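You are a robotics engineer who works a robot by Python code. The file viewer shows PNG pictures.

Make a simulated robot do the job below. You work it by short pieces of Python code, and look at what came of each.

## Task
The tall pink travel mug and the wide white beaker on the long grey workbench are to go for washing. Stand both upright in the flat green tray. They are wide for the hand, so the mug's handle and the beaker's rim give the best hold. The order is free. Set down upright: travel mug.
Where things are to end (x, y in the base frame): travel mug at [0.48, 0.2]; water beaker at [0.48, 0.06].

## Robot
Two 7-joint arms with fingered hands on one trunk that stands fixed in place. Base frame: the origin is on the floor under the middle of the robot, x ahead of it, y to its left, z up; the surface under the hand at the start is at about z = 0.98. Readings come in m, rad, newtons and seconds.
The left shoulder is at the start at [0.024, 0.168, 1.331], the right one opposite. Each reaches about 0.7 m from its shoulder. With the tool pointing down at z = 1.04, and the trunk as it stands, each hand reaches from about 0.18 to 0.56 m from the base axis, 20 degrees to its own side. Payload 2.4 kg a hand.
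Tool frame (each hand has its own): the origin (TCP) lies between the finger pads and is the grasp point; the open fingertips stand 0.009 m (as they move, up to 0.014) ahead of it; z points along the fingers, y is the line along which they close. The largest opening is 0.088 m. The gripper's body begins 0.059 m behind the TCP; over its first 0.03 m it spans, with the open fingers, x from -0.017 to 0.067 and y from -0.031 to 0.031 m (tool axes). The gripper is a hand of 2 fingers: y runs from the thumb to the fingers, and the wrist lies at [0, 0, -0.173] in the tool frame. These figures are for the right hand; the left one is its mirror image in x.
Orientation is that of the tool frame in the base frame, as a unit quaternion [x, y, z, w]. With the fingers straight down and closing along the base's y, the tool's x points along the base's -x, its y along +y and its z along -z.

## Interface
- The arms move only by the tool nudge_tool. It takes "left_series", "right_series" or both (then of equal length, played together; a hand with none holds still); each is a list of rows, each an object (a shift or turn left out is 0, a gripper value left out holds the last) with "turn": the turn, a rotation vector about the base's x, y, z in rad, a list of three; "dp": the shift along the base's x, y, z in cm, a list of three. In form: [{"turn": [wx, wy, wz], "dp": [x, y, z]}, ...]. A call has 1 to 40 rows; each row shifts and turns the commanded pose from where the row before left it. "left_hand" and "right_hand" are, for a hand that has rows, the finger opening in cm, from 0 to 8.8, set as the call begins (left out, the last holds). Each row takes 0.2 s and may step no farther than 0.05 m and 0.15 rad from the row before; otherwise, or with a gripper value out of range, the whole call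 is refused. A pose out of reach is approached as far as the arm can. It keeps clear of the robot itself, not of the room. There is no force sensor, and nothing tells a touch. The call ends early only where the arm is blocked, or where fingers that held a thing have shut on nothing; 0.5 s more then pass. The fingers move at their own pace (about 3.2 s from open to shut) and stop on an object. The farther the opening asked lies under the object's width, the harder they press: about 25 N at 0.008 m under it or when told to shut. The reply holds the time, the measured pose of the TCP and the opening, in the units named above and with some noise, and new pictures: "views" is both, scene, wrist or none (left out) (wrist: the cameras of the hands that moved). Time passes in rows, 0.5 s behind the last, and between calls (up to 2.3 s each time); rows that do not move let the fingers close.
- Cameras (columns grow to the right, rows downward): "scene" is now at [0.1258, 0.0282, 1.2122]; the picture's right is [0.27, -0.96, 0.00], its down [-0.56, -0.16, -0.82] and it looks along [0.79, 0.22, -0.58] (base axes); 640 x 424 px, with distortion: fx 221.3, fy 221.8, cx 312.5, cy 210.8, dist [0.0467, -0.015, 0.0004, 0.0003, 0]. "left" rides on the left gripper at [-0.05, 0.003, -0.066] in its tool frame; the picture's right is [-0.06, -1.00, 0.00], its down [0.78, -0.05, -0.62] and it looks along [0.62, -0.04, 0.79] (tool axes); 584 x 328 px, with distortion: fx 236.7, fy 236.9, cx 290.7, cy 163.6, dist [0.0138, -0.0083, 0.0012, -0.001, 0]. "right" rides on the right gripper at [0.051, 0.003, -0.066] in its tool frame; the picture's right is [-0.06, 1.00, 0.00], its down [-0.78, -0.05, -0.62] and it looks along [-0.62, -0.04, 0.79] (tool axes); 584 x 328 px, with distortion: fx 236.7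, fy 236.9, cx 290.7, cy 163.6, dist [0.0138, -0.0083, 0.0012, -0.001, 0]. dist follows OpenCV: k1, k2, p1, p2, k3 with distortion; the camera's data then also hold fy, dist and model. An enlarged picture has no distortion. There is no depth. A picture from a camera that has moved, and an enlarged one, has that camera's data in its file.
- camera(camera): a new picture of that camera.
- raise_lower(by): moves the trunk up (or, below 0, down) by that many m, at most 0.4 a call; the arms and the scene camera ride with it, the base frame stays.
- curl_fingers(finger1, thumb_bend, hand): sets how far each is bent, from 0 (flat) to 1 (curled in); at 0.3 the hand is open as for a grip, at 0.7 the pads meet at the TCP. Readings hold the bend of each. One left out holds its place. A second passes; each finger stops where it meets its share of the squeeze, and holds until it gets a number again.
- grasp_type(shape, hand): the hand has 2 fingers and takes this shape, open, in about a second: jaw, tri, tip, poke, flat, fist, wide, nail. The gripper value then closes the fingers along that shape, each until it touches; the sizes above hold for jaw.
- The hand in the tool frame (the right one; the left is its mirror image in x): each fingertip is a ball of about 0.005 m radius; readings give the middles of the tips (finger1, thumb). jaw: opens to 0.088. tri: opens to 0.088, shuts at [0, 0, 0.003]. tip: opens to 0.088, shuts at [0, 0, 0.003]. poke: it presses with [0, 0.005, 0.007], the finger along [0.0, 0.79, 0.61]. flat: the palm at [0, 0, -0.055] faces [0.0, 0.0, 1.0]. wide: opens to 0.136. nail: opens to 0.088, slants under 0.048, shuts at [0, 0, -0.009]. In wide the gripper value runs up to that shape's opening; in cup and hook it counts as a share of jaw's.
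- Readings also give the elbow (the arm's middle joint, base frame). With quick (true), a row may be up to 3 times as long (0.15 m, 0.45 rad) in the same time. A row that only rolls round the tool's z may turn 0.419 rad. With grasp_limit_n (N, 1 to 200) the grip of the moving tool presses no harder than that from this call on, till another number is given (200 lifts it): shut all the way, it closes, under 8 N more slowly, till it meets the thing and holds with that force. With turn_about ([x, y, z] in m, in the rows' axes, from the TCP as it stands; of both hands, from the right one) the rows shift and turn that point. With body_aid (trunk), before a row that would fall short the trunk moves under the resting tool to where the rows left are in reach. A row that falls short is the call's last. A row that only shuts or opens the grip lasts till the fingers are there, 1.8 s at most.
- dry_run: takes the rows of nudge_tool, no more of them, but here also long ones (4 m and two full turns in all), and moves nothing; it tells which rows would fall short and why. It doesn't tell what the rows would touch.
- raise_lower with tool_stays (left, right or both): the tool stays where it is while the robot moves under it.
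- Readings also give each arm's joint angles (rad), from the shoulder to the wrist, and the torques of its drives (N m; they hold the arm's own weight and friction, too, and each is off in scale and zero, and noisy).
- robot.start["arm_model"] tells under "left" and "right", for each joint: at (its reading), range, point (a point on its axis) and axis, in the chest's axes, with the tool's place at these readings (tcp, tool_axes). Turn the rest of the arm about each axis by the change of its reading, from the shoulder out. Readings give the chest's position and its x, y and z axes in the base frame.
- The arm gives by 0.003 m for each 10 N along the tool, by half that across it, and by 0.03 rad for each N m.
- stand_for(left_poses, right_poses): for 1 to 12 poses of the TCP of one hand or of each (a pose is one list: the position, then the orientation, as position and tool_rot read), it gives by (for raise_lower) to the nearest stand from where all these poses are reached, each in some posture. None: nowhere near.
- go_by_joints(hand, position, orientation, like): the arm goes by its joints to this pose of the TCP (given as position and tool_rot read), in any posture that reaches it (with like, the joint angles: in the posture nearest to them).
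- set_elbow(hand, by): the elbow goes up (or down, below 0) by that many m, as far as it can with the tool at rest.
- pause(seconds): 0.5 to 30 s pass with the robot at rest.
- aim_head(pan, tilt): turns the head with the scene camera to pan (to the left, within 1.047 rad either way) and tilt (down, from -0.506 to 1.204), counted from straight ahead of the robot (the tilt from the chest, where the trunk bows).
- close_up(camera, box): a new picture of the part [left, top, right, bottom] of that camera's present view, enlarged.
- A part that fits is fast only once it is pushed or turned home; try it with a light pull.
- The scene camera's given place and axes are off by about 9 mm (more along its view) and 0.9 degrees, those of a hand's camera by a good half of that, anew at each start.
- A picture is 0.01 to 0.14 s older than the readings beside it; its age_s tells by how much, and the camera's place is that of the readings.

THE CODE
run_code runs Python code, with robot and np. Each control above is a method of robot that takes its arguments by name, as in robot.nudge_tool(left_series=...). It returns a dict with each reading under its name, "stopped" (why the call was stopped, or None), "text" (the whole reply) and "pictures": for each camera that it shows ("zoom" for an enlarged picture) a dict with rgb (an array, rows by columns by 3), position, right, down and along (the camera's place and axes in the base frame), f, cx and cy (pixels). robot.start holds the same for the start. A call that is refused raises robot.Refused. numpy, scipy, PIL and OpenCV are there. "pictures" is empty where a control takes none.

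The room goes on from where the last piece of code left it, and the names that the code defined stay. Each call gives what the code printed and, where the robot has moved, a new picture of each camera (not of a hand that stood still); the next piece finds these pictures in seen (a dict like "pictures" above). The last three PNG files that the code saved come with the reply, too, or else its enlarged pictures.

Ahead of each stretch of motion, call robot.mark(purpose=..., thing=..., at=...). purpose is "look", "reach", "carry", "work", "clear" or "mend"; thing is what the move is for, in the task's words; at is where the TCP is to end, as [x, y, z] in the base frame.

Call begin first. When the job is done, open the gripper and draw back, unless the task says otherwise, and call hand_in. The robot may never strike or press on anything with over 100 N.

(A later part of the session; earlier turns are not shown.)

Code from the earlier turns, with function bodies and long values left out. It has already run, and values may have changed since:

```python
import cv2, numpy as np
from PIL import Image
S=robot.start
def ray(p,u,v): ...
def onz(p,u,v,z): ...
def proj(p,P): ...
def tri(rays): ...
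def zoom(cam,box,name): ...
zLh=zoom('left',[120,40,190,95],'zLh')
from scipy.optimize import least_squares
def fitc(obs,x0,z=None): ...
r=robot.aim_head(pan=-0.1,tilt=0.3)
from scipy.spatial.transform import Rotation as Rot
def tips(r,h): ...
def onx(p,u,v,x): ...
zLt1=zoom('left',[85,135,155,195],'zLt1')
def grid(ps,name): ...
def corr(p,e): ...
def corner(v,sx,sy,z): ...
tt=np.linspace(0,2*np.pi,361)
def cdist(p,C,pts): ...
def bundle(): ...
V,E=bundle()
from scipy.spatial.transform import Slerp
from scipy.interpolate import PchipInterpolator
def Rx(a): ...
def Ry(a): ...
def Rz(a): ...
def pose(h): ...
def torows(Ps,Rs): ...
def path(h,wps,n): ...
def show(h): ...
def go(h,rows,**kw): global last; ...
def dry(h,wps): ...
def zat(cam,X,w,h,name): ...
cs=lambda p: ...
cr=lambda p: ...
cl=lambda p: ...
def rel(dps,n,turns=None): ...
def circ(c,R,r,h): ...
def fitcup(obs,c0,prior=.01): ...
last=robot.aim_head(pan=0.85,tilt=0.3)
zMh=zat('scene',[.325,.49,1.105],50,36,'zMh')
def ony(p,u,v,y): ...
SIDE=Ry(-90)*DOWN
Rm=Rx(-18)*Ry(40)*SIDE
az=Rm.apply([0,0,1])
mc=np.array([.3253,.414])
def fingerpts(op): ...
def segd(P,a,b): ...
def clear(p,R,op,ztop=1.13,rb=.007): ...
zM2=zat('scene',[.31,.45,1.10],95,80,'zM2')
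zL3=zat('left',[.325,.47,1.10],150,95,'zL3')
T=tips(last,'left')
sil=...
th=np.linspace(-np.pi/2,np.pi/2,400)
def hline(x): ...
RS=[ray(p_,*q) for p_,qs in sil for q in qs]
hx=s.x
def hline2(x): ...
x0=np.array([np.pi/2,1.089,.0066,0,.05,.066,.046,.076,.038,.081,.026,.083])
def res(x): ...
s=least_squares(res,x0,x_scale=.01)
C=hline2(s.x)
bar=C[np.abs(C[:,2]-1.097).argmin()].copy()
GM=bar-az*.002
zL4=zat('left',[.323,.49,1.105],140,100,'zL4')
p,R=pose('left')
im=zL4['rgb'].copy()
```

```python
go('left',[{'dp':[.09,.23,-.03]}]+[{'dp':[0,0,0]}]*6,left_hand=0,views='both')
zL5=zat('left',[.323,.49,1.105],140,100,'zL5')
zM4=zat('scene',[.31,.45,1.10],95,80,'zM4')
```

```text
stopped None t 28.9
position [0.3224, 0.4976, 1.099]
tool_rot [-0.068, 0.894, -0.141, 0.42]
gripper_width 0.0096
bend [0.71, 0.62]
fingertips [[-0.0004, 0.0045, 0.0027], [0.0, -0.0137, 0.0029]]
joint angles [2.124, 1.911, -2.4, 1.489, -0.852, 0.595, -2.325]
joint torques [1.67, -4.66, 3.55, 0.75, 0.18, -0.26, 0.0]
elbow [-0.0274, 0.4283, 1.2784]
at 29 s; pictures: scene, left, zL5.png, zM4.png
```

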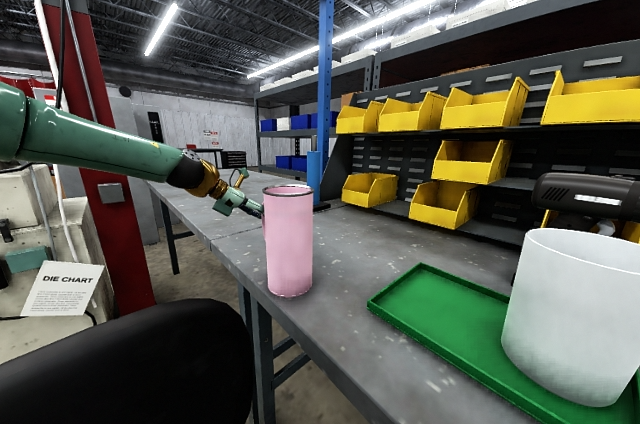

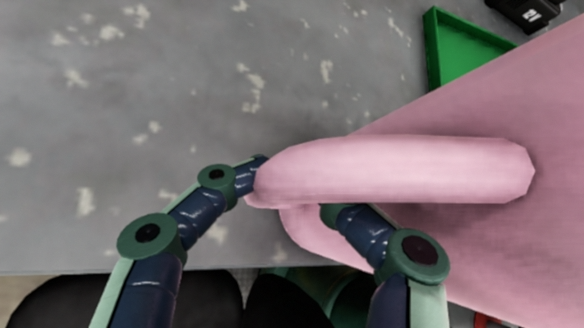

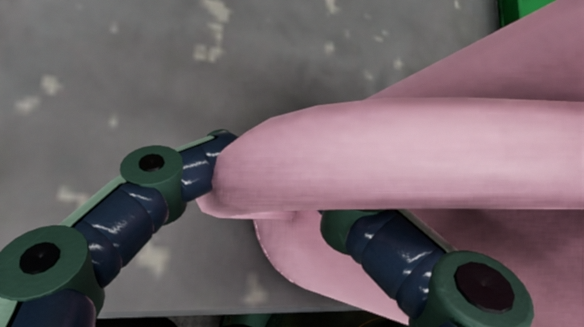

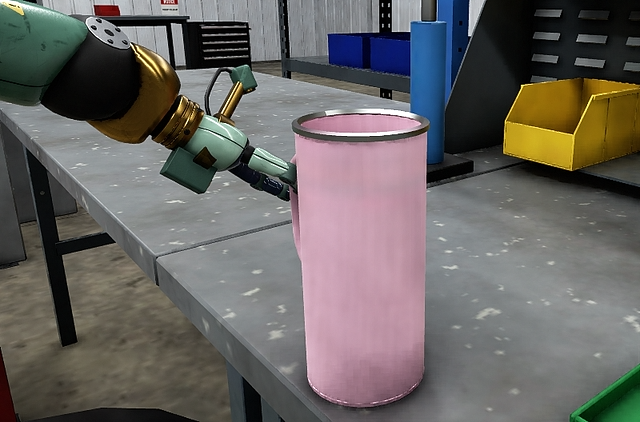

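```python
gM=last
robot.mark(purpose="carry",thing="travel mug",at=[.477,.284,1.103])
go('left',rel([[0,0,.022]],5),views='both')
zL6=zat('left',pose('left')[0]+[0,-.008,.006],140,100,'zL6')
zM5=zat('scene',[.31,.45,1.11],95,80,'zM5')
```

```text
stopped None t 30.2
position [0.3234, 0.4966, 1.1216]
tool_rot [-0.066, 0.894, -0.141, 0.421]
gripper_width 0.0068
bend [0.77, 0.65]
fingertips [[-0.0002, -0.0036, -0.0016], [0.0001, -0.0076, 0.0008]]
joint angles [2.047, 1.916, -2.267, 1.525, -0.909, 0.632, -2.239]
joint torques [1.4, -3.73, 3.81, 0.47, 0.2, -0.19, 0.03]
elbow [-0.0297, 0.4325, 1.2885]
at 30 s; pictures: scene, left, zL6.png, zM5.png
```

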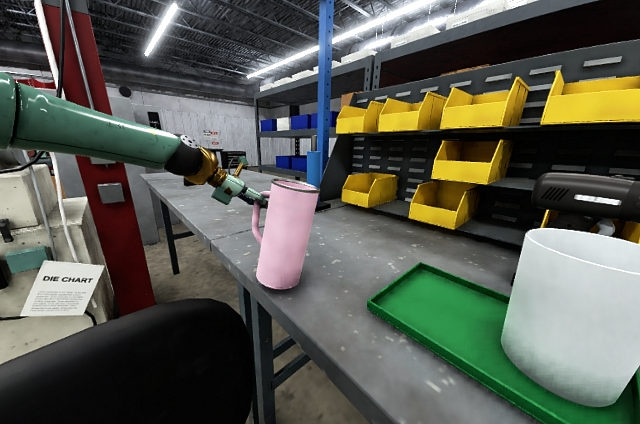

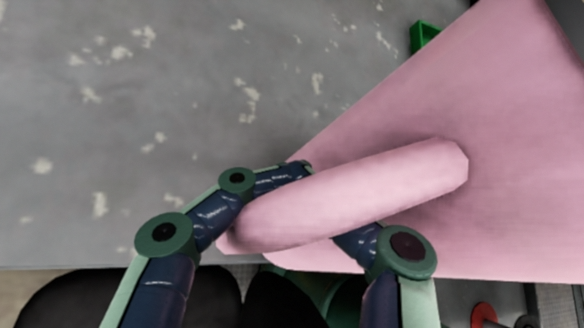

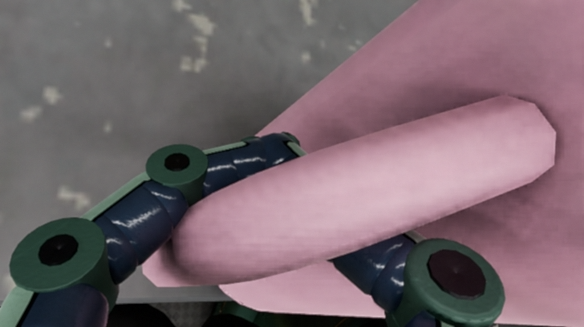

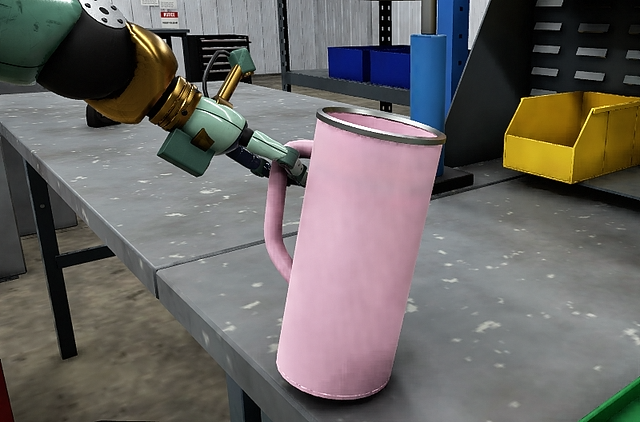

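```python
zM6=zat('scene',[.31,.49,1.11],36,27,'zM6')
zM7=zat('scene',[.32,.43,1.0],45,30,'zM7')
zM8=zat('scene',[.325,.41,1.17],45,30,'zM8')
print(proj(cs(zM6),tips(last,'left')),proj(cl(zL6),tips(last,'left')),proj(cl(zL5),tips(gM,'left')))
```

```text
[[357.99494301 156.82705933]
 [371.9233829  160.79025865]] [[261.69361785 170.42488196]
 [281.78247108 164.31673751]] [[224.32576685 156.77349397]
 [311.9902182  161.78990607]]
at 30 s; pictures: zM6.png, zM7.png, zM8.png
```

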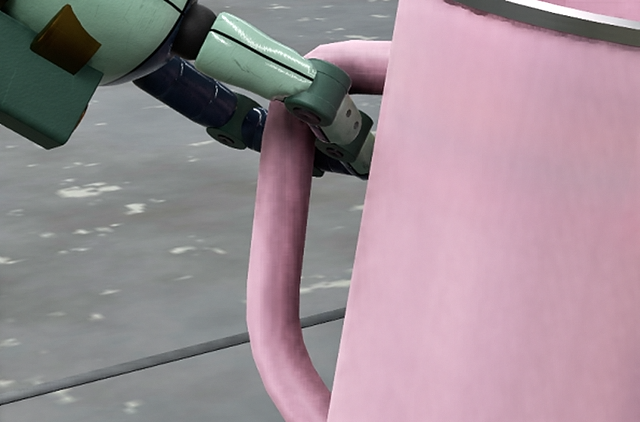

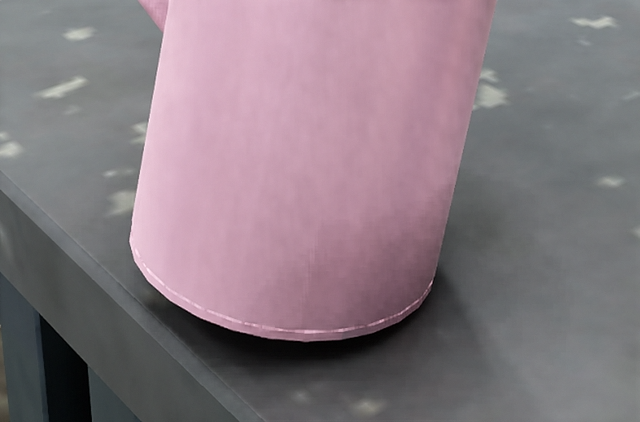

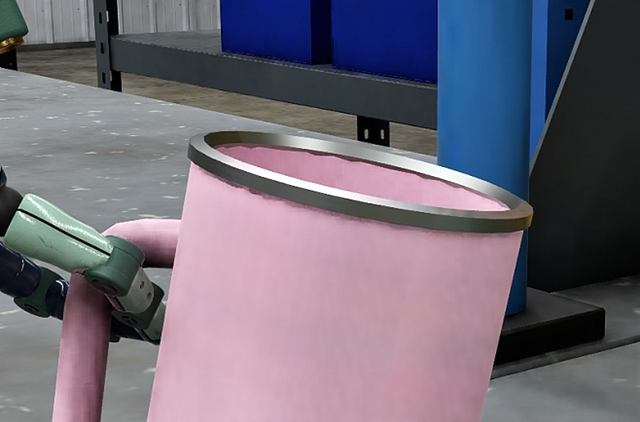

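```python
HM=V['mz']-V['z0']
K=np.array([[.04,.051],[.0668,.0463],[.078,.038],[.0835,.0264],[.0835,0]]);K=np.vstack([K,K[-2::-1]*[1,-1]])
Q=np.vstack([np.linspace(K[i],K[i+1],40) for i in range(len(K)-1)])
HAND=np.c_[0*Q[:,0],Q[:,0],Q[:,1]+1.089-V['z0']]
def mugR(x): return Rot.from_rotvec([x[3],x[4],0])*Rot.from_rotvec([0,0,x[5]])
def fitmug(circs,hs,sides,x0):
    hr=[ray(p_,*q) for p_,qs in hs for q in qs];sr=[ray(p_,*q) for p_,qs in sides for q in qs]
    def res(x):
        R=mugR(x);o=[]
        for p,pts,rad,h in circs:o+=list(cdist(p,circ(x[:3],R,rad,h),pts)/.0007)
        Cc=x[:3]+R.apply(HAND);a=R.apply([0,0,1])
        o+=[(np.linalg.norm(np.cross(Cc-oo,d),axis=1).min()-.0066)/.0015 for oo,d in hr]
        o+=[(abs((x[:3]-oo)@np.cross(a,d))/np.linalg.norm(np.cross(a,d))-.0445)/.001 for oo,d in sr]
        return np.r_[o,(x[5]-x0[5])/1]
    s=least_squares(res,x0,x_scale=[.01]*3+[.1]*3);x=s.x
    print('base',x[:3].round(4),'tilt,yaw',np.degrees(x[3:]).round(1),'lowest',circ(x[:3],mugR(x),.0443,0)[:,2].min().round(4),'rms',np.sqrt((s.fun**2).mean()).round(2));return x
xm=fitmug([(cs(zM8),[(189,143),(210,133),(250,130),(310,134),(380,147),(450,168),(505,191),(533,210),(515,219),(470,220),(410,212),(340,198),(270,178),(215,158)],.046,HM),
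 (cs(zM7),[(135,268),(160,298),(200,321),(250,336),(310,342),(370,334),(410,316),(431,294)],.0443,0)],
 [(cs(zM6),[(390,41),(320,45),(270,105),(258,170),(250,250),(246,320),(255,360),(280,410),(328,400),(302,355),(299,300),(308,220),(385,94)]),
  (cl(zL6),[(500,97),(400,125),(300,157),(210,195),(173,245),(200,282),(290,266),(400,229),(520,187)])],
 [(cl(last['pictures']['left']),[(470,7),(380,81),(300,148),(380,275),(570,282)])],np.array([.315,.43,.99,.15,.1,.3]))
p,R=pose('left');Cc=xm[:3]+mugR(xm).apply(HAND)
print(R.inv().apply(Cc[::20]-p).round(3))
print('com',(xm[:3]+mugR(xm).apply([0,.004,.09])).round(3))
im=zM5['rgb'].copy()
for q in proj(cs(zM5),np.vstack([Cc[::8],circ(xm[:3],mugR(xm),.0443,0)[::6],circ(xm[:3],mugR(xm),.046,HM)[::6]])): cv2.circle(im,(int(q[0]),int(q[1])),1,(255,255,0),-1)
Image.fromarray(im).save('o.png')
print('edge',onz(cs(zM7),260,415,V['z0']),onz(cs(zM7),0,168,V['z0']))
```

```text
base [0.311  0.4382 0.9901] tilt,yaw [ 6.  10.4 18.7] lowest 0.9808 rms 0.95
[[-0.016 -0.045 -0.008]
 [-0.016 -0.032 -0.014]
 [-0.016 -0.02  -0.02 ]
 [-0.013 -0.014 -0.021]
 [-0.011 -0.008 -0.022]
 [-0.006 -0.003 -0.021]
 [-0.002  0.002 -0.02 ]
 [ 0.009  0.007 -0.014]
 [ 0.019  0.012 -0.008]
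 [ 0.03   0.018 -0.002]
 [ 0.041  0.023  0.003]
 [ 0.046  0.023  0.007]
 [ 0.051  0.023  0.011]
 [ 0.055  0.02   0.016]
 [ 0.059  0.017  0.021]
 [ 0.063  0.006  0.029]]
com [0.326 0.433 1.079]
edge [0.27259001 0.39023217 0.98115205] [0.27279948 0.54753411 0.98115205]
at 30 s; pictures: o.png
```

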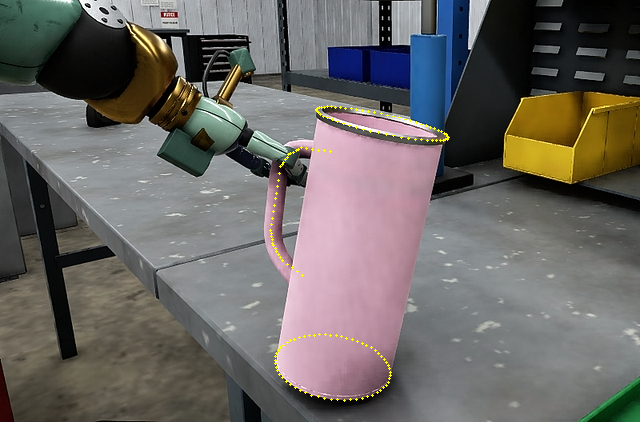

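```python
p,R=pose('left');PL=cl(last['pictures']['left'])
def ontool(pc,u,v,x):
    o,d=ray(pc,u,v);o=R.inv().apply(o-p);d=R.inv().apply(d);return o+d*(x-o[0])/d[0]
for q,x in [((163,233),-.0075),((237,179),-.0065),((295,173),0),((407,245),-.0085)]: print(q,ontool(PL,*q,x).round(4))
for q,x in [((307,115),.0085),((335,153),.0075),((226,138),.0075),((317,172),.0065)]: print(q,ontool(cs(zM6),*q,x).round(4))
print('mug axes in tool',(R.inv()*mugR(xm)).as_matrix().round(2))
```

```text
(163, 233) [-0.0075  0.023  -0.0267]
(237, 179) [-0.0065  0.0111 -0.0078]
(295, 173) [ 0.     -0.0057  0.0037]
(407, 245) [-0.0085 -0.0286 -0.0278]
(307, 115) [ 0.0085 -0.0352 -0.0308]
(335, 153) [ 0.0075 -0.019  -0.0139]
(226, 138) [ 0.0075  0.0169 -0.0292]
(317, 172) [ 0.0065  0.005  -0.0068]
mug axes in tool [[-0.57 -0.14 -0.81]
 [ 0.36  0.84 -0.4 ]
 [ 0.74 -0.52 -0.43]]
at 30 s; pictures: none, as the robot has not moved
```

```python
ring=np.array([[.019,-.058],[.023,-.027],[.011,-.008],[-.004,.001],[-.008,.001],[-.016,-.012],[-.029,-.028],[-.019,-.057],[.019,-.058]])
RP=np.vstack([np.linspace(ring[i],ring[i+1],max(2,int(np.linalg.norm(ring[i+1]-ring[i])/.003)),endpoint=False) for i in range(len(ring)-1)]);RP=np.c_[0*RP[:,0],RP];RR=.0065
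HK=np.c_[0*K[:,0],K[:,0],K[:,1]+1.089-V['z0']];COM=np.array([0,.004,.09])
BP=np.stack([.0443*np.cos(tt[:-1:10]),.0443*np.sin(tt[:-1:10]),0*tt[:-1:10]],1)
def sim(x0,keys,mu=.7,m=.25,dt=.001,zt=None,out=True):
    zt=V['z0'] if zt is None else zt
    Rm_=mugR(x0).as_matrix();c=x0[:3]+Rm_@COM;v=np.zeros(3);w=np.zeros(3);Ii=1/(m*np.array([.0045,.0045,.0025]))
    A=HK[:-1];B=HK[1:]-A;BB=(B*B).sum(1);n=len(RP);br=np.zeros((2*n+len(BP),3));k=1500.;log=[]
    for (p0,R0,_),(p1,R1,T) in zip(keys[:-1],keys[1:]):
        N=int(T/dt);u=np.linspace(0,1,N+1);Ms=Slerp([0,1],Rot.concatenate([R0,R1]))(u).as_matrix()
        Ws=np.einsum('tij,nj->tni',Ms,RP)+(p0+np.outer(u,p1-p0))[:,None]
        for i in range(N):
            W=Ws[i];Wv=(Ws[i+1]-W)/dt;L=(W-c)@Rm_+COM
            D=L[:,None]-A;s=np.clip((D*B).sum(2)/BB,0,1);D=D-s[...,None]*B;dn=np.linalg.norm(D,axis=2);j=dn.argmin(1);ar=np.arange(n)
            d1=dn[ar,j];n1=-D[ar,j]/d1[:,None];rr=np.hypot(L[:,0],L[:,1]);n2=-np.c_[L[:,:2]/rr[:,None],0*rr]
            Bw=(BP-COM)@Rm_.T+c
            pen=np.r_[RR+.0066-d1,RR+.0445-rr,zt-Bw[:,2]];nn=np.vstack([n1@Rm_.T,n2@Rm_.T,np.tile([0,0,1.],(len(BP),1))])
            X=np.vstack([W+nn[:n]*RR,W+nn[n:2*n]*RR,Bw]);Vo=np.vstack([Wv,Wv,0*Bw]);a=pen>0;br[~a]=0
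            F=np.array([0,0,-9.81*m])-1.0*v;Tq=-.006*w
            if a.any():
                r_=X[a]-c;vr=v+np.cross(w,r_)-Vo[a];na=nn[a];vn=(vr*na).sum(1);fn=np.maximum(k*np.minimum(pen[a],.004)-2*vn,0)
                b=br[a]+vr*dt;b-=na*(b*na).sum(1)[:,None];bn=np.linalg.norm(b,axis=1)+1e-12;b*=np.minimum(1,mu*fn/k/bn)[:,None];br[a]=b
                f=na*fn[:,None]-k*b;F+=f.sum(0);Tq+=np.cross(r_,f).sum(0)
            v+=F/m*dt;w+=Rm_@(Ii*(Rm_.T@Tq))*dt;c+=v*dt;Rm_=cv2.Rodrigues(w*dt)[0]@Rm_
        ax=Rm_[:,2];base=c-Rm_@COM
        if out: print('  base',base.round(3),'axis deg',np.degrees(np.arcsin(ax[:2])).round(1),'yaw',round(np.degrees(np.arctan2(Rm_[1,1],Rm_[0,1]))-90,1),'low',round(Bw[:,2].min()-zt,4),'body',round(pen[n:2*n].max(),3))
    return base,Rm_
import time;t0=time.time()
p,R=pose('left');crook=np.array([0,-.029,-.028]);cw=p+R.apply(crook);print(cw)
def handR(al,be,yaw): return Rz(yaw)*Rx(-be)*Ry(al)*SIDE
for al,be in [(40,60),(20,60)]:
  for mu in (.2,.8):
    print(al,be,mu);R1=handR(al,be,15);Sl=Slerp([0,1],Rot.concatenate([R,R1]))
    keys=[(p,R,0),(p,R,.3)]+[(cw-Sl(u).apply(crook),Sl(u),.7) for u in (.5,1)];keys+=[(keys[-1][0]+[0,0,.05],R1,1),(keys[-1][0]+[0,0,.05],R1,1)]
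    sim(xm,keys,mu)
print(time.time()-t0)
```

```text
[0.30179664 0.47450382 1.1474854 ]
40 60 0.2
  base [0.31  0.438 0.989] axis deg [10.2 -4.7] yaw 20.9 low -0.0005 body -0.01
  base [0.31  0.431 0.991] axis deg [13.4 -1. ] yaw 30.4 low -0.0005 body -0.005
  base [0.314 0.42  0.995] axis deg [18.   6.1] yaw 45.3 low -0.0007 body 0.0
  base [0.267 0.429 1.021] axis deg [26.1 44. ] yaw -210.7 low 0.003 body -0.016
  base [0.265 0.434 1.017] axis deg [20.9 46.8] yaw -205.4 low -0.0 body -0.016
40 60 0.8
  base [0.31  0.437 0.989] axis deg [10.1 -4.8] yaw 20.1 low -0.0005 body -0.011
  base [0.31  0.429 0.991] axis deg [13.5 -0.7] yaw 30.0 low -0.0007 body -0.006
  base [0.314 0.418 0.994] axis deg [16.7  6.7] yaw 44.9 low -0.001 body 0.002
  base [0.265 0.445 1.019] axis deg [36.9 28.9] yaw -233.7 low 0.0038 body -0.014
  base [0.258 0.445 1.019] axis deg [38.  31.1] yaw -231.8 low 0.0023 body -0.017
20 60 0.2
  base [0.31  0.438 0.989] axis deg [10.2 -4.7] yaw 20.9 low -0.0005 body -0.01
  base [0.31  0.43  0.991] axis deg [14.2 -0.2] yaw 31.5 low -0.0005 body -0.008
  base [0.318 0.416 0.997] axis deg [18.5 11.7] yaw 53.3 low -0.0007 body -0.001
  base [0.281 0.422 1.021] axis deg [ 4.9 56.4] yaw -176.1 low 0.003 body -0.016
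  base [0.288 0.429 1.017] axis deg [ 4.1 53.6] yaw -183.9 low -0.0 body -0.016
20 60 0.8
  base [0.31  0.437 0.989] axis deg [10.1 -4.8] yaw 20.1 low -0.0005 body -0.011
  base [0.31  0.428 0.991] axis deg [14.4  0.4] yaw 31.5 low -0.0007 body -0.009
  base [0.319 0.414 0.997] axis deg [18.2 12.1] yaw 52.8 low -0.0008 body -0.002
  base [0.265 0.448 1.019] axis deg [31.6 36. ] yaw -220.1 low 0.0028 body -0.018
  base [0.268 0.439 1.022] axis deg [29.4 40.1] yaw -219.9 low 0.0047 body -0.017
3.2188451290130615
at 30 s; pictures: none, as the robot has not moved
```

```python
def design(al,be,xu,uz=(.067,.029)):
    R1=handR(al,be,np.degrees(xu[5]));cw=xu[:3]+mugR(xu).apply([0,uz[0],uz[1]+1.089-V['z0']])
    return cw-R1.apply(crook),R1
xu=np.array([.311,.438,V['z0'],0,0,0])
for al in (-10,0,10,20,35):
  for be in (36,44,52):
    o=[]
    for mu in (.15,.5,1.0):
        p1,R1=design(al,be,xu)
        b,M=sim(xu,[(p1,R1,0),(p1+[0,0,.06],R1,1.2),(p1+[0,0,.06],R1,1.2)],mu,out=False)
        o.append(f"{np.degrees(np.arcsin(M[:2,2])).round(0)} yaw {np.degrees(np.arctan2(M[1,1],M[0,1]))-90:.0f}")
    print(al,be,' | '.join(o))
```

```text
-10 36 [-38.  38.] yaw -137 | [ -0. -15.] yaw 4 | [ -0. -17.] yaw 3
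-10 44 [-35.  45.] yaw -142 | [ -1. -10.] yaw 3 | [ -1. -11.] yaw 3
-10 52 [-18.  61.] yaw -162 | [-1. -3.] yaw 3 | [-1. -4.] yaw 3
0 36 [ -0. -21.] yaw -1 | [  0. -18.] yaw -0 | [  1. -18.] yaw -1
0 44 [  0. -13.] yaw 1 | [  1. -11.] yaw -1 | [  1. -11.] yaw -2
0 52 [ 1. -5.] yaw 4 | [ 1. -4.] yaw -2 | [ 1. -4.] yaw -2
10 36 [39. 35.] yaw -227 | [  2. -18.] yaw -1 | [  1. -18.] yaw -3
10 44 [35. 43.] yaw -215 | [  2. -11.] yaw -2 | [  2. -11.] yaw -4
10 52 [29. 52.] yaw -207 | [ 2. -4.] yaw -4 | [ 2. -4.] yaw -6
20 36 [54. 16.] yaw -250 | [  7. -18.] yaw 9 | [  2. -15.] yaw -6
20 44 [45. 34.] yaw -227 | [  6. -11.] yaw 7 | [ 2. -9.] yaw -7
20 52 [31. 50.] yaw -209 | [ 5. -5.] yaw 1 | [ 3. -3.] yaw -9
35 36 [54. 21.] yaw -245 | [13. 57.] yaw -206 | [ 5. -5.] yaw -14
35 44 [46. 33.] yaw -233 | [ 9. 61.] yaw -219 | [ 5. -5.] yaw -11
35 52 [25. 55.] yaw -209 | [ 2. 65.] yaw -210 | [ 8. -2.] yaw -0
at 30 s; pictures: none, as the robot has not moved
```

```python
p,R=pose('left');cw=p+R.apply(crook)
def between(p0,R0,p1,R1,us):
    Sl=Slerp([0,1],Rot.concatenate([R0,R1]));c0=p0+R0.apply(crook);c1=p1+R1.apply(crook)
    return [(c0+(c1-c0)*u-Sl(u).apply(crook),Sl(u)) for u in us]
for xy,yaw,al in [((.320,.449),0,5),((.320,.449),0,10),((.322,.446),-5,8)]:
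    xu=np.array([*xy,V['z0'],0,0,np.radians(yaw)]);p1,R1=design(al,50,xu)
    print('==',xy,yaw,al,p1.round(3),'wrist',(p1-R1.apply([0,0,.173])).round(3))
    W=between(p,R,p1,R1,(.25,.5,.75,1))
    for mu in (.4,1.):
        print(mu);sim(xm,[(p,R,0),(p,R,.2)]+[(a,b,.5) for a,b in W]+[(p1+[0,0,.06],R1,1.2),(p1+[0,0,.06],R1,.8)],mu)
    for y2 in (0,-20,20):
        p2,R2=design(al,52,np.array([.48,.2,.9845,0,0,np.radians(y2)]))
        print('place yaw',y2);dry('left',[W[1],W[3],(p1+[0,0,.06],R1),(p2+[0,0,.055],R2),(p2,R2),(p2-R2.apply([0,0,.07]),R2)])
```

```text
== (0.32, 0.449) 0 5 [0.348 0.533 1.094] wrist [0.176 0.544 1.104]
0.4
  base [0.309 0.437 0.989] axis deg [10.3 -4.7] yaw 20.1 low -0.0005 body -0.01
  base [0.31  0.44  0.988] axis deg [ 9.  -2.5] yaw 16.6 low -0.0005 body -0.007
  base [0.311 0.444 0.986] axis deg [ 6.7 -1.2] yaw 11.4 low -0.0004 body -0.006
  base [0.315 0.449 0.982] axis deg [ 0.5 -1. ] yaw 2.6 low -0.0002 body -0.008
  base [0.315 0.449 0.981] axis deg [0.  0.2] yaw 1.8 low -0.0001 body -0.015
  base [0.315 0.461 1.033] axis deg [ 0.  -4.2] yaw 0.9 low 0.0485 body -0.014
  base [0.315 0.461 1.033] axis deg [ 0.  -4.2] yaw 0.8 low 0.0486 body -0.014
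1.0
  base [0.31  0.437 0.989] axis deg [10.  -4.8] yaw 20.2 low -0.0005 body -0.011
  base [0.311 0.439 0.988] axis deg [ 9.3 -1.9] yaw 17.6 low -0.0006 body -0.007
  base [0.31  0.443 0.987] axis deg [7.8 0.3] yaw 13.6 low -0.0005 body -0.004
  base [0.31  0.449 0.982] axis deg [ 2.1 -0.3] yaw 4.8 low -0.0004 body -0.006
  base [0.311 0.45  0.981] axis deg [0.1 0.4] yaw 3.1 low -0.0002 body -0.015
  base [0.309 0.459 1.034] axis deg [ 0.6 -3. ] yaw 1.9 low 0.0499 body -0.014
  base [0.309 0.459 1.034] axis deg [ 0.6 -3. ] yaw 1.8 low 0.0501 body -0.014
place yaw 0
left hand would fall short: row 4, 5, 6 (row 4: joint 1, 3 at its end (1 is at the shoulder); short by 0.198 m and 0.017 rad; another posture of the arm reaches the last pose; with body_aid the robot looks for a place from which the rows are in reach)
left fingertips at the last pose, as now bent (base frame): [[0.437, 0.287, 1.103], [0.439, 0.285, 1.106]]
place yaw -20
left hand would fall short: row 4, 5, 6 (row 4: joint 1, 3 at its end (1 is at the shoulder); short by 0.24 m and 0.262 rad; another posture of the arm reaches the last pose; with body_aid the robot looks for a place from which the rows are in reach)
left fingertips at the last pose, as now bent (base frame): [[0.469, 0.297, 1.103], [0.47, 0.294, 1.106]]
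place yaw 20
left hand would fall short: row 4, 5, 6 (row 4: joint 1, 2, 3 at its end (1 is at the shoulder); short by 0.174 m and 0.227 rad; another posture of the arm reaches the last pose; with body_aid the robot looks for a place from which the rows are in reach)
left fingertips at the last pose, as now bent (base frame): [[0.41, 0.268, 1.103], [0.413, 0.266, 1.106]]
== (0.32, 0.449) 0 10 [0.348 0.531 1.093] wrist [0.177 0.554 1.112]
0.4
  base [0.309 0.437 0.989] axis deg [10.3 -4.7] yaw 20.1 low -0.0005 body -0.01
  base [0.31  0.44  0.988] axis deg [ 9.  -2.5] yaw 16.6 low -0.0005 body -0.007
  base [0.311 0.444 0.986] axis deg [ 6.8 -1.1] yaw 11.5 low -0.0004 body -0.006
  base [0.314 0.449 0.982] axis deg [ 0.8 -1. ] yaw 2.9 low -0.0002 body -0.008
  base [0.315 0.45  0.981] axis deg [0.1 0.4] yaw 1.4 low -0.0002 body -0.015
  base [0.312 0.459 1.034] axis deg [ 0.5 -3.1] yaw -0.9 low 0.0504 body -0.013
  base [0.312 0.46  1.034] axis deg [ 0.5 -3.1] yaw -1.1 low 0.0504 body -0.014
1.0
  base [0.31  0.437 0.989] axis deg [10.  -4.8] yaw 20.2 low -0.0005 body -0.011
  base [0.311 0.439 0.988] axis deg [ 9.2 -1.9] yaw 17.5 low -0.0006 body -0.007
  base [0.31  0.443 0.987] axis deg [7.8 0.4] yaw 13.6 low -0.0005 body -0.004
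  base [0.31  0.449 0.983] axis deg [2.7 0. ] yaw 5.3 low -0.0004 body -0.006
  base [0.31  0.451 0.982] axis deg [0.2 0.8] yaw 2.2 low -0.0003 body -0.013
  base [0.305 0.459 1.035] axis deg [ 0.8 -2.6] yaw -0.9 low 0.0513 body -0.014
  base [0.305 0.459 1.035] axis deg [ 0.9 -2.5] yaw -1.0 low 0.0515 body -0.014
place yaw 0
left hand would fall short: row 4, 5, 6 (row 4: joint 1, 3 at its end (1 is at the shoulder); short by 0.198 m and 0.017 rad; another posture of the arm reaches the last pose; with body_aid the robot looks for a place from which the rows are in reach)
left fingertips at the last pose, as now bent (base frame): [[0.437, 0.29, 1.105], [0.439, 0.288, 1.108]]
place yaw -20
left hand would fall short: row 4, 5, 6 (row 4: joint 1, 3 at its end (1 is at the shoulder); short by 0.243 m and 0.262 rad; another posture of the arm reaches the last pose; with body_aid the robot looks for a place from which the rows are in reach)
left fingertips at the last pose, as now bent (base frame): [[0.47, 0.299, 1.105], [0.471, 0.296, 1.108]]
place yaw 20
left hand would fall short: row 4, 5, 6 (row 4: joint 1, 2, 3 at its end (1 is at the shoulder); short by 0.164 m and 0.209 rad; another posture of the arm reaches the last pose; with body_aid the robot looks for a place from which the rows are in reach)
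left fingertips at the last pose, as now bent (base frame): [[0.409, 0.27, 1.105], [0.412, 0.269, 1.108]]
== (0.322, 0.446) -5 8 [0.357 0.526 1.093] wrist [0.188 0.559 1.109]
0.4
  base [0.309 0.437 0.989] axis deg [10.3 -4.7] yaw 20.1 low -0.0005 body -0.01
  base [0.311 0.441 0.988] axis deg [ 8.9 -3. ] yaw 15.5 low -0.0005 body -0.006
  base [0.312 0.445 0.986] axis deg [ 6.8 -1.9] yaw 9.8 low -0.0004 body -0.004
  base [0.317 0.448 0.982] axis deg [ 0.5 -1.1] yaw 0.5 low -0.0002 body -0.007
  base [0.318 0.448 0.981] axis deg [0.1 0.3] yaw -1.2 low -0.0002 body -0.014
  base [0.315 0.458 1.034] axis deg [ 0.3 -3.4] yaw -4.0 low 0.0498 body -0.014
  base [0.315 0.458 1.034] axis deg [ 0.4 -3.4] yaw -4.0 low 0.0499 body -0.014
1.0
  base [0.31  0.437 0.989] axis deg [10.  -4.8] yaw 20.2 low -0.0005 body -0.011
  base [0.311 0.44  0.988] axis deg [ 9.3 -2.4] yaw 16.7 low -0.0006 body -0.006
  base [0.311 0.443 0.987] axis deg [ 8.1 -0.4] yaw 12.2 low -0.0006 body -0.003
  base [0.312 0.449 0.983] axis deg [ 2.2 -0.8] yaw 4.4 low -0.0005 body -0.005
  base [0.313 0.45  0.982] axis deg [1.4 0.9] yaw 1.8 low -0.0005 body -0.01
  base [0.305 0.459 1.034] axis deg [ 1.3 -3.4] yaw -4.2 low 0.0503 body -0.014
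  base [0.305 0.459 1.034] axis deg [ 1.4 -3.4] yaw -4.5 low 0.0504 body -0.014
place yaw 0
left hand would fall short: row 2, 4, 5, 6 (row 2: joint 1, 3 at its end (1 is at the shoulder); short by 0.007 m and 0.087 rad; another posture of the arm reaches the last pose; with body_aid the robot looks for a place from which the rows are in reach)
left fingertips at the last pose, as now bent (base frame): [[0.437, 0.289, 1.104], [0.439, 0.287, 1.107]]
place yaw -20
left hand would fall short: row 2, 4, 5, 6 (row 2: joint 1, 3 at its end (1 is at the shoulder); short by 0.007 m and 0.087 rad; another posture of the arm reaches the last pose; with body_aid the robot looks for a place from which the rows are in reach)
left fingertips at the last pose, as now bent (base frame): [[0.47, 0.298, 1.104], [0.471, 0.295, 1.107]]
place yaw 20
left hand would fall short: row 2, 4, 5, 6 (row 2: joint 1, 3 at its end (1 is at the shoulder); short by 0.007 m and 0.087 rad; another posture of the arm reaches the last pose; with body_aid the robot looks for a place from which the rows are in reach)
left fingertips at the last pose, as now bent (base frame): [[0.41, 0.269, 1.104], [0.412, 0.268, 1.107]]
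at 30 s; pictures: scene
```

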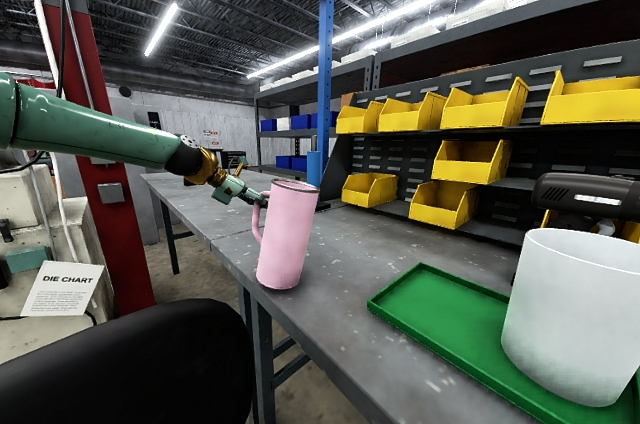

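```python
def dryt(h,wps):
    p0,R0=pose(h)
    return robot.dry_run(**{h+'_series':torows(np.array([p0]+[w[0] for w in wps],float),[R0]+[w[1] for w in wps])})['text'].split('\n')[0][:150]
for xy,yaw in [((.320,.449),0),((.316,.444),10)]:
  for al in (8,14):
    p1,R1=design(al,50,np.array([*xy,V['z0'],0,0,np.radians(yaw)]));W=between(p,R,p1,R1,(.5,1))
    p2,R2=design(al,52,np.array([.48,.2,.9845,0,0,np.radians(0)]))
    for h,via in [(.06,[.08,-.02]),(.06,[.13,-.06]),(.10,[.08,-.02]),(.10,[.06,-.1]),(.15,[.06,-.1])]:
        print(yaw,al,h,via,dryt('left',W+[(p1+[0,0,h],R1),(p1+[*via,h],R1),(p2+[0,0,.055],R2),(p2,R2),(p2-R2.apply([0,0,.07]),R2)]))
```

```text
0 8 0.06 [0.08, -0.02] left hand would fall short: row 4, 5, 6, 7 (row 4: joint 1, 3 at its end (1 is at the shoulder); short by 0.048 m and 0.0 rad; another posture of the 
0 8 0.06 [0.13, -0.06] left hand would fall short: row 4, 5, 6, 7 (row 4: joint 1, 3 at its end (1 is at the shoulder); short by 0.102 m and 0.0 rad; another posture of the 
0 8 0.1 [0.08, -0.02] left hand would fall short: row 4, 5, 6, 7 (row 4: joint 1, 3 at its end (1 is at the shoulder); short by 0.033 m and 0.0 rad; another posture of the 
0 8 0.1 [0.06, -0.1] left hand would fall short: row 5, 6, 7 (row 5: joint 1, 3 at its end (1 is at the shoulder); short by 0.183 m and 0.035 rad; another posture of the a
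0 8 0.15 [0.06, -0.1] every row is in reach
0 14 0.06 [0.08, -0.02] left hand would fall short: row 4, 5, 6, 7 (row 4: joint 1, 3 at its end (1 is at the shoulder); short by 0.053 m and 0.0 rad; another posture of the 
0 14 0.06 [0.13, -0.06] left hand would fall short: row 4, 5, 6, 7 (row 4: joint 1, 3 at its end (1 is at the shoulder); short by 0.108 m and 0.0 rad; another posture of the 
0 14 0.1 [0.08, -0.02] left hand would fall short: row 4, 5, 6, 7 (row 4: joint 1, 3 at its end (1 is at the shoulder); short by 0.038 m and 0.0 rad; another posture of the 
0 14 0.1 [0.06, -0.1] left hand would fall short: row 5, 6, 7 (row 5: joint 1, 3 at its end (1 is at the shoulder); short by 0.183 m and 0.035 rad; another posture of the a
0 14 0.15 [0.06, -0.1] left hand would fall short: row 5, 6, 7 (row 5: joint 3 at its end (1 is at the shoulder); short by 0.16 m and 0.017 rad; another posture of the arm r
10 8 0.06 [0.08, -0.02] left hand would fall short: row 4, 5, 6, 7 (row 4: joint 1, 3 at its end (1 is at the shoulder); short by 0.013 m and 0.0 rad; another posture of the 
10 8 0.06 [0.13, -0.06] left hand would fall short: row 4, 5, 6, 7 (row 4: joint 1, 3 at its end (1 is at the shoulder); short by 0.066 m and 0.0 rad; another posture of the 
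10 8 0.1 [0.08, -0.02] left hand would fall short: row 5, 6, 7 (row 5: joint 1, 3 at its end (1 is at the shoulder); short by 0.253 m and 0.175 rad; another posture of the a
10 8 0.1 [0.06, -0.1] every row is in reach
10 8 0.15 [0.06, -0.1] every row is in reach
10 14 0.06 [0.08, -0.02] left hand would fall short: row 4, 5, 6, 7 (row 4: joint 1, 3 at its end (1 is at the shoulder); short by 0.014 m and 0.0 rad; another posture of the 
10 14 0.06 [0.13, -0.06] left hand would fall short: row 4, 5, 6, 7 (row 4: joint 1, 3 at its end (1 is at the shoulder); short by 0.067 m and 0.0 rad; another posture of the 
10 14 0.1 [0.08, -0.02] left hand would fall short: row 5, 6, 7 (row 5: joint 3, 7 at its end (1 is at the shoulder); short by 0.232 m and 0.157 rad; another posture of the a
10 14 0.1 [0.06, -0.1] every row is in reach
10 14 0.15 [0.06, -0.1] every row is in reach
at 30 s; pictures: scene
```

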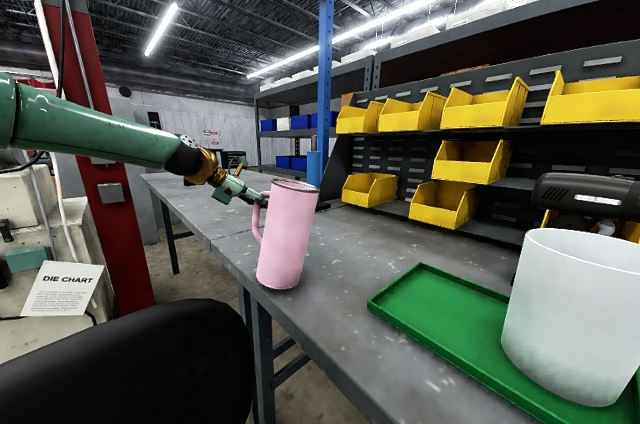

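```python
xu=np.array([.318,.446,V['z0'],0,0,np.radians(7)]);p1,R1=design(7,50,xu)
us=(1-np.cos(np.linspace(0,np.pi,13)))/2*.8
W=between(p,R,p1,R1,us);rows=torows(np.array([w[0] for w in W]),[w[1] for w in W])
print(max(np.linalg.norm(w['turn']) for w in rows),robot.dry_run(left_series=rows)['text'])
robot.mark(purpose="mend",thing="travel mug",at=p1.tolist())
go('left',rows,views='both');print(W[-1][0])
zM6=zat('scene',[.31,.52,1.10],40,30,'zM6')
zM7=zat('scene',[.315,.45,1.085],95,68,'zM7')
```

```text
0.08794642878119713 every row is in reach
left fingertips at the last pose, as now bent (base frame): [[0.332, 0.524, 1.101], [0.335, 0.521, 1.103]]
stopped None t 33.2
position [0.3338, 0.5257, 1.0971]
tool_rot [-0.274, 0.719, -0.258, 0.584]
gripper_width 0.0036
bend [0.77, 0.66]
fingertips [[-0.0002, -0.0047, 0.0001], [-0.0004, -0.0076, 0.002]]
joint angles [2.672, 2.272, -2.576, 1.318, -0.654, 0.606, -2.407]
joint torques [0.81, -7.01, 3.12, 2.03, 0.19, 0.08, 0.05]
elbow [-0.033, 0.3838, 1.1792]
[0.33303793 0.52453495 1.09891825]
at 33 s; pictures: scene, left, zM6.png, zM7.png
```

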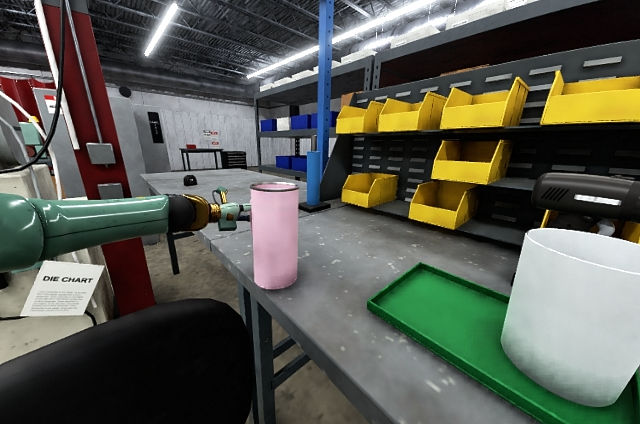

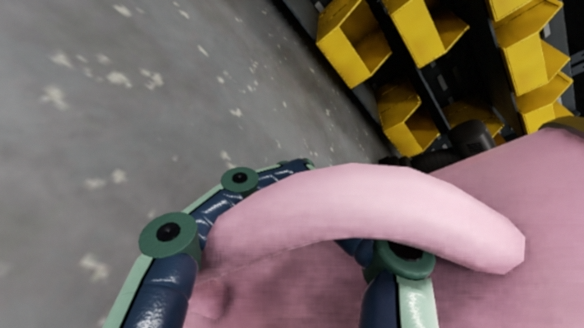

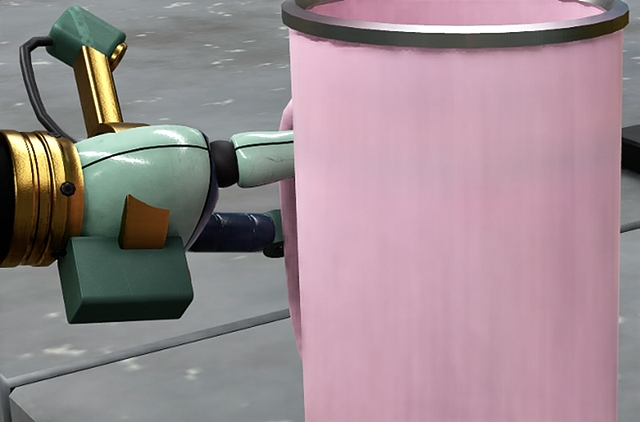

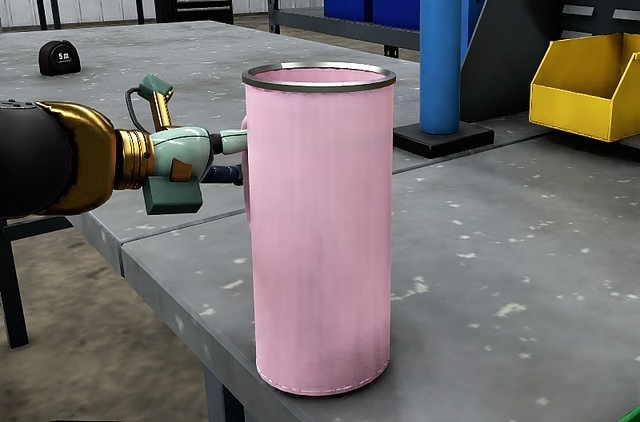

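```python
PL=cl(last['pictures']['left'])
xm=fitmug([(cs(zM7),[(242,76),(256,68),(290,62),(330,61),(370,65),(396,76),(380,83),(340,88),(295,87),(260,83)],.046,HM),
 (cs(zM7),[(257,368),(270,385),(295,393),(325,395),(360,388),(383,374),(390,360)],.0443,0)],
 [(cs(zM6),[(291,98),(281,118),(278,190),(282,260),(288,315),(297,350)]),
  (PL,[(520,232),(470,194),(415,170),(355,163),(305,170),(245,198),(215,218),(205,250),(250,261),(300,246),(350,238),(400,244),(450,262),(495,274)])],
 [],np.array([.315,.445,.982,0,0,.1]))
p,R=pose('left');Cc=xm[:3]+mugR(xm).apply(HAND)
print(R.inv().apply(Cc[::20]-p).round(3))
print('crooks in mug',mugR(xm).inv().apply(p+R.apply([crook,[0,.023,-.027]])-xm[:3]).round(4)-[0,0,1.089-V['z0']])
AM=S['arm_model']['left'];at=np.array(AM['at']);PTS=np.array(AM['point']);AX=np.array(AM['axis']);AX/=np.linalg.norm(AX,axis=1)[:,None];RG=np.array(AM['range'])
CA=np.array(last['chest axes']).T;CP=np.array(last['chest position'])
def fk(q,dz=0):
    M=np.eye(3);t=np.zeros(3);J=[]
    for i in range(7):
        J.append(M@PTS[i]+t);Ri=cv2.Rodrigues(AX[i]*(q[i]-at[i]))[0];t=t+M@(PTS[i]-Ri@PTS[i]);M=M@Ri
    c=CP+[0,0,dz]
    return CA@(M@np.array(AM['tcp'])+t)+c,Rot.from_matrix(CA@M@np.array(AM['tool_axes']).T),np.array(J)@CA.T+c
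q=np.array(last['left_joint angles']);f=fk(q);print(f[0],f[1].as_quat(),f[2][3])
def ik(q0,P,Rr,ez=None,dz=0):
    def res(q):
        a,b,J=fk(q,dz);return np.r_[a-P,.2*(b*Rr.inv()).as_rotvec(),[] if ez is None else [.3*(J[3,2]-ez)],.002*(q-q0)]
    s=least_squares(res,np.clip(q0,RG[:,0]+1e-4,RG[:,1]-1e-4),bounds=(RG[:,0],RG[:,1]));return s.x,np.linalg.norm(s.fun[:6])
for h in (0,.06,.10):
    qq=q.copy();print('lift',h)
    for ez in np.arange(1.2,1.39,.02):
        qq,e=ik(qq,p1+[0,0,h],R1,ez);print('  ',qq.round(2),fk(qq)[2][3].round(3),round(e,4))
```

```text
base [0.3136 0.4492 0.9829] tilt,yaw [0.  1.5 4. ] lowest 0.9818 rms 0.9
[[-0.003 -0.055 -0.025]
 [-0.01  -0.044 -0.026]
 [-0.018 -0.033 -0.028]
 [-0.019 -0.026 -0.028]
 [-0.019 -0.019 -0.028]
 [-0.017 -0.013 -0.027]
 [-0.015 -0.007 -0.026]
 [-0.005  0.002 -0.024]
 [ 0.004  0.011 -0.022]
 [ 0.013  0.021 -0.02 ]
 [ 0.022  0.03  -0.018]
 [ 0.028  0.032 -0.017]
 [ 0.034  0.034 -0.015]
 [ 0.041  0.033 -0.014]
 [ 0.047  0.031 -0.013]
 [ 0.059  0.023 -0.011]]
crooks in mug [[-0.0041      0.0576      0.03145205]
 [-0.0043      0.0949     -0.00484795]]
[0.33189155 0.52369808 1.09066936] [-0.27272179  0.71809694 -0.25860432  0.58573323] [-0.03162578  0.38349204  1.18003782]
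lift 0
   [ 2.71  2.33 -2.57  1.32 -0.56  0.56 -2.42] [-0.03   0.375  1.168] 0.0042
   [ 2.69  2.31 -2.57  1.33 -0.54  0.54 -2.43] [-0.033  0.377  1.172] 0.0068
   [ 2.66  2.3  -2.57  1.35 -0.5   0.53 -2.44] [-0.037  0.38   1.177] 0.0098
   [ 2.61  2.27 -2.57  1.37 -0.45  0.51 -2.45] [-0.041  0.383  1.183] 0.0134
   [ 2.55  2.24 -2.57  1.4  -0.36  0.47 -2.5 ] [-0.046  0.389  1.195] 0.0186
   [ 2.2   2.01 -2.57  1.47  0.41  0.42 -3.  ] [-0.047  0.418  1.258] 0.0319
   [ 2.17  1.99 -2.57  1.45  0.44  0.44 -3.  ] [-0.043  0.421  1.263] 0.0327
   [ 2.15  1.96 -2.57  1.44  0.47  0.45 -3.  ] [-0.04   0.423  1.268] 0.0336
   [ 2.12  1.94 -2.57  1.43  0.5   0.47 -3.  ] [-0.036  0.425  1.273] 0.0346
   [ 2.1   1.91 -2.57  1.41  0.53  0.49 -3.  ] [-0.032  0.427  1.278] 0.0358
lift 0.06
   [ 2.54  2.23 -2.45  1.49 -0.54  0.45 -2.28] [-0.047  0.392  1.2  ] 0.0
   [ 2.44  2.15 -2.48  1.49 -0.23  0.41 -2.5 ] [-0.049  0.402  1.22 ] 0.0001
   [ 2.33  2.08 -2.49  1.49  0.1   0.4  -2.75] [-0.048  0.411  1.24 ] 0.0001
   [ 2.21  2.01 -2.49  1.48  0.42  0.43 -2.99] [-0.044  0.419  1.26 ] 0.0001
   [ 2.16  1.99 -2.47  1.48  0.46  0.44 -3.  ] [-0.043  0.422  1.266] 0.0026
   [ 2.12  1.97 -2.45  1.48  0.48  0.45 -3.  ] [-0.041  0.423  1.272] 0.0054
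   [ 2.08  1.95 -2.43  1.47  0.51  0.46 -3.  ] [-0.04   0.425  1.278] 0.0081
   [ 2.03  1.93 -2.4   1.47  0.53  0.47 -3.  ] [-0.038  0.427  1.284] 0.0109
   [ 1.97  1.91 -2.37  1.46  0.56  0.49 -3.  ] [-0.036  0.428  1.29 ] 0.0137
   [ 1.91  1.89 -2.33  1.46  0.58  0.5  -3.  ] [-0.034  0.43   1.296] 0.0166
lift 0.1
   [ 2.54  2.24 -2.31  1.57 -0.88  0.47 -1.92] [-0.049  0.392  1.2  ] 0.0001
   [ 2.43  2.18 -2.32  1.57 -0.63  0.41 -2.09] [-0.054  0.401  1.22 ] 0.0
   [ 2.31  2.12 -2.32  1.57 -0.33  0.36 -2.32] [-0.056  0.409  1.24 ] 0.0001
   [ 2.18  2.06 -2.3   1.57  0.01  0.35 -2.58] [-0.056  0.416  1.26 ] 0.0001
   [ 2.03  2.   -2.25  1.57  0.35  0.36 -2.85] [-0.053  0.422  1.28 ] 0.0001
   [ 1.9   1.96 -2.2   1.57  0.55  0.39 -3.  ] [-0.05   0.426  1.295] 0.0011
   [ 1.83  1.95 -2.16  1.57  0.57  0.41 -3.  ] [-0.048  0.427  1.301] 0.0039
   [ 1.77  1.93 -2.12  1.56  0.6   0.42 -3.  ] [-0.046  0.429  1.308] 0.0068
   [ 1.7   1.92 -2.07  1.56  0.63  0.44 -3.  ] [-0.044  0.43   1.314] 0.0096
   [ 1.62  1.91 -2.02  1.55  0.66  0.46 -3.  ] [-0.041  0.431  1.321] 0.0125
at 33 s; pictures: none, as the robot has not moved
```

```python
p,R=pose('left');oc=np.array([0,.023,-.027]);ow=p+R.apply(oc)
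R1=handR(6,51,6);p1=ow+[.002,0,.04]-R1.apply(oc)
def pathfrom(p0,R0,wps,n):
    Ps=np.array([p0]+[w[0] for w in wps],float);Rs=Rot.concatenate([R0]+[w[1] for w in wps])
    d=[max(np.linalg.norm(Ps[i+1]-Ps[i]),.12*(Rs[i+1]*Rs[i].inv()).magnitude(),1e-5) for i in range(len(wps))]
    s=np.r_[0,np.cumsum(d)];s/=s[-1];u=np.clip((1-np.cos(np.linspace(0,np.pi,n+1)))/2,0,1)
    return torows(PchipInterpolator(s,Ps)(u),Slerp(s,Rs)(u))
lift=pathfrom(p,R,[(p1,R1)],9);print(p1,np.degrees((R1*R.inv()).as_rotvec()))
print(robot.dry_run(left_series=lift)['text'])
for y2 in (15,0,-20):
  p2,R2=design(6,53,np.array([.48,.2,.9845,0,0,np.radians(y2)]));Sl=Slerp([0,1],Rot.concatenate([R1,R2]))
  for h in (.03,.06,.09,.12):
    for via in ([.02,-.06],[.04,-.04],[.05,-.10]):
        rows=pathfrom(p1,R1,[(p1+[*via,h],Sl(.3)),(p2+[-.04,.05,.04+h*.8],Sl(.85)),(p2+[0,0,.025],R2)],28)
        print(y2,h,via,robot.dry_run(left_series=lift+rows)['text'].split('\n')[0].replace('left hand would fall short: ','')[:40])
```

```text
[0.3356143  0.52978947 1.14227993] [-6.51042669 -6.76136003  5.10458948]
every row is in reach
left fingertips at the last pose, as now bent (base frame): [[0.335, 0.527, 1.147], [0.337, 0.525, 1.15]]
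15 0.03 [0.02, -0.06] every row is in reach
15 0.03 [0.04, -0.04] row 22, 23, 24, 25, 26, 27, 28, 29, 30, 
15 0.03 [0.05, -0.1] row 22, 23, 24, 25, 26, 27, 28, 29, 30, 
15 0.06 [0.02, -0.06] every row is in reach
15 0.06 [0.04, -0.04] every row is in reach
15 0.06 [0.05, -0.1] every row is in reach
15 0.09 [0.02, -0.06] every row is in reach
15 0.09 [0.04, -0.04] every row is in reach
15 0.09 [0.05, -0.1] every row is in reach
15 0.12 [0.02, -0.06] every row is in reach
15 0.12 [0.04, -0.04] every row is in reach
15 0.12 [0.05, -0.1] every row is in reach
0 0.03 [0.02, -0.06] row 23, 24, 25, 26, 27, 28, 29, 30, 31, 
0 0.03 [0.04, -0.04] row 21, 22, 23, 24, 25, 26, 27, 28, 29, 
0 0.03 [0.05, -0.1] row 22, 23, 24, 25, 26, 27, 28, 29, 30, 
0 0.06 [0.02, -0.06] every row is in reach
0 0.06 [0.04, -0.04] row 22, 23, 24, 25, 26, 27, 28, 29, 30, 
0 0.06 [0.05, -0.1] every row is in reach
0 0.09 [0.02, -0.06] every row is in reach
0 0.09 [0.04, -0.04] every row is in reach
0 0.09 [0.05, -0.1] every row is in reach
0 0.12 [0.02, -0.06] every row is in reach
0 0.12 [0.04, -0.04] every row is in reach
0 0.12 [0.05, -0.1] every row is in reach
-20 0.03 [0.02, -0.06] row 22, 23, 24, 25, 26, 27, 28, 29, 30, 
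-20 0.03 [0.04, -0.04] row 20, 21, 22, 23, 24, 25, 26, 27, 28, 
-20 0.03 [0.05, -0.1] row 22, 23, 24, 25, 26, 27, 28, 29, 30, 
-20 0.06 [0.02, -0.06] row 22, 23, 24, 25, 26, 27, 28, 29, 30, 
-20 0.06 [0.04, -0.04] row 21, 22, 23, 24, 25, 26, 27, 28, 29, 
-20 0.06 [0.05, -0.1] row 22, 23, 24, 25, 26, 27, 28, 29, 30, 
-20 0.09 [0.02, -0.06] row 23, 24, 25, 26, 27, 28, 29, 30, 31, 
-20 0.09 [0.04, -0.04] row 24, 25, 26, 27, 28, 29, 30, 31, 32, 
-20 0.09 [0.05, -0.1] row 23, 24, 25, 26, 27, 28, 29, 30, 31, 
-20 0.12 [0.02, -0.06] row 24, 25, 26, 27, 28, 29, 30, 31, 32, 
-20 0.12 [0.04, -0.04] row 25, 26, 27, 28, 29, 30, 31, 32, 33, 
-20 0.12 [0.05, -0.1] row 24, 25, 26, 27, 28, 29, 30, 31, 32,
at 33 s; pictures: scene
```

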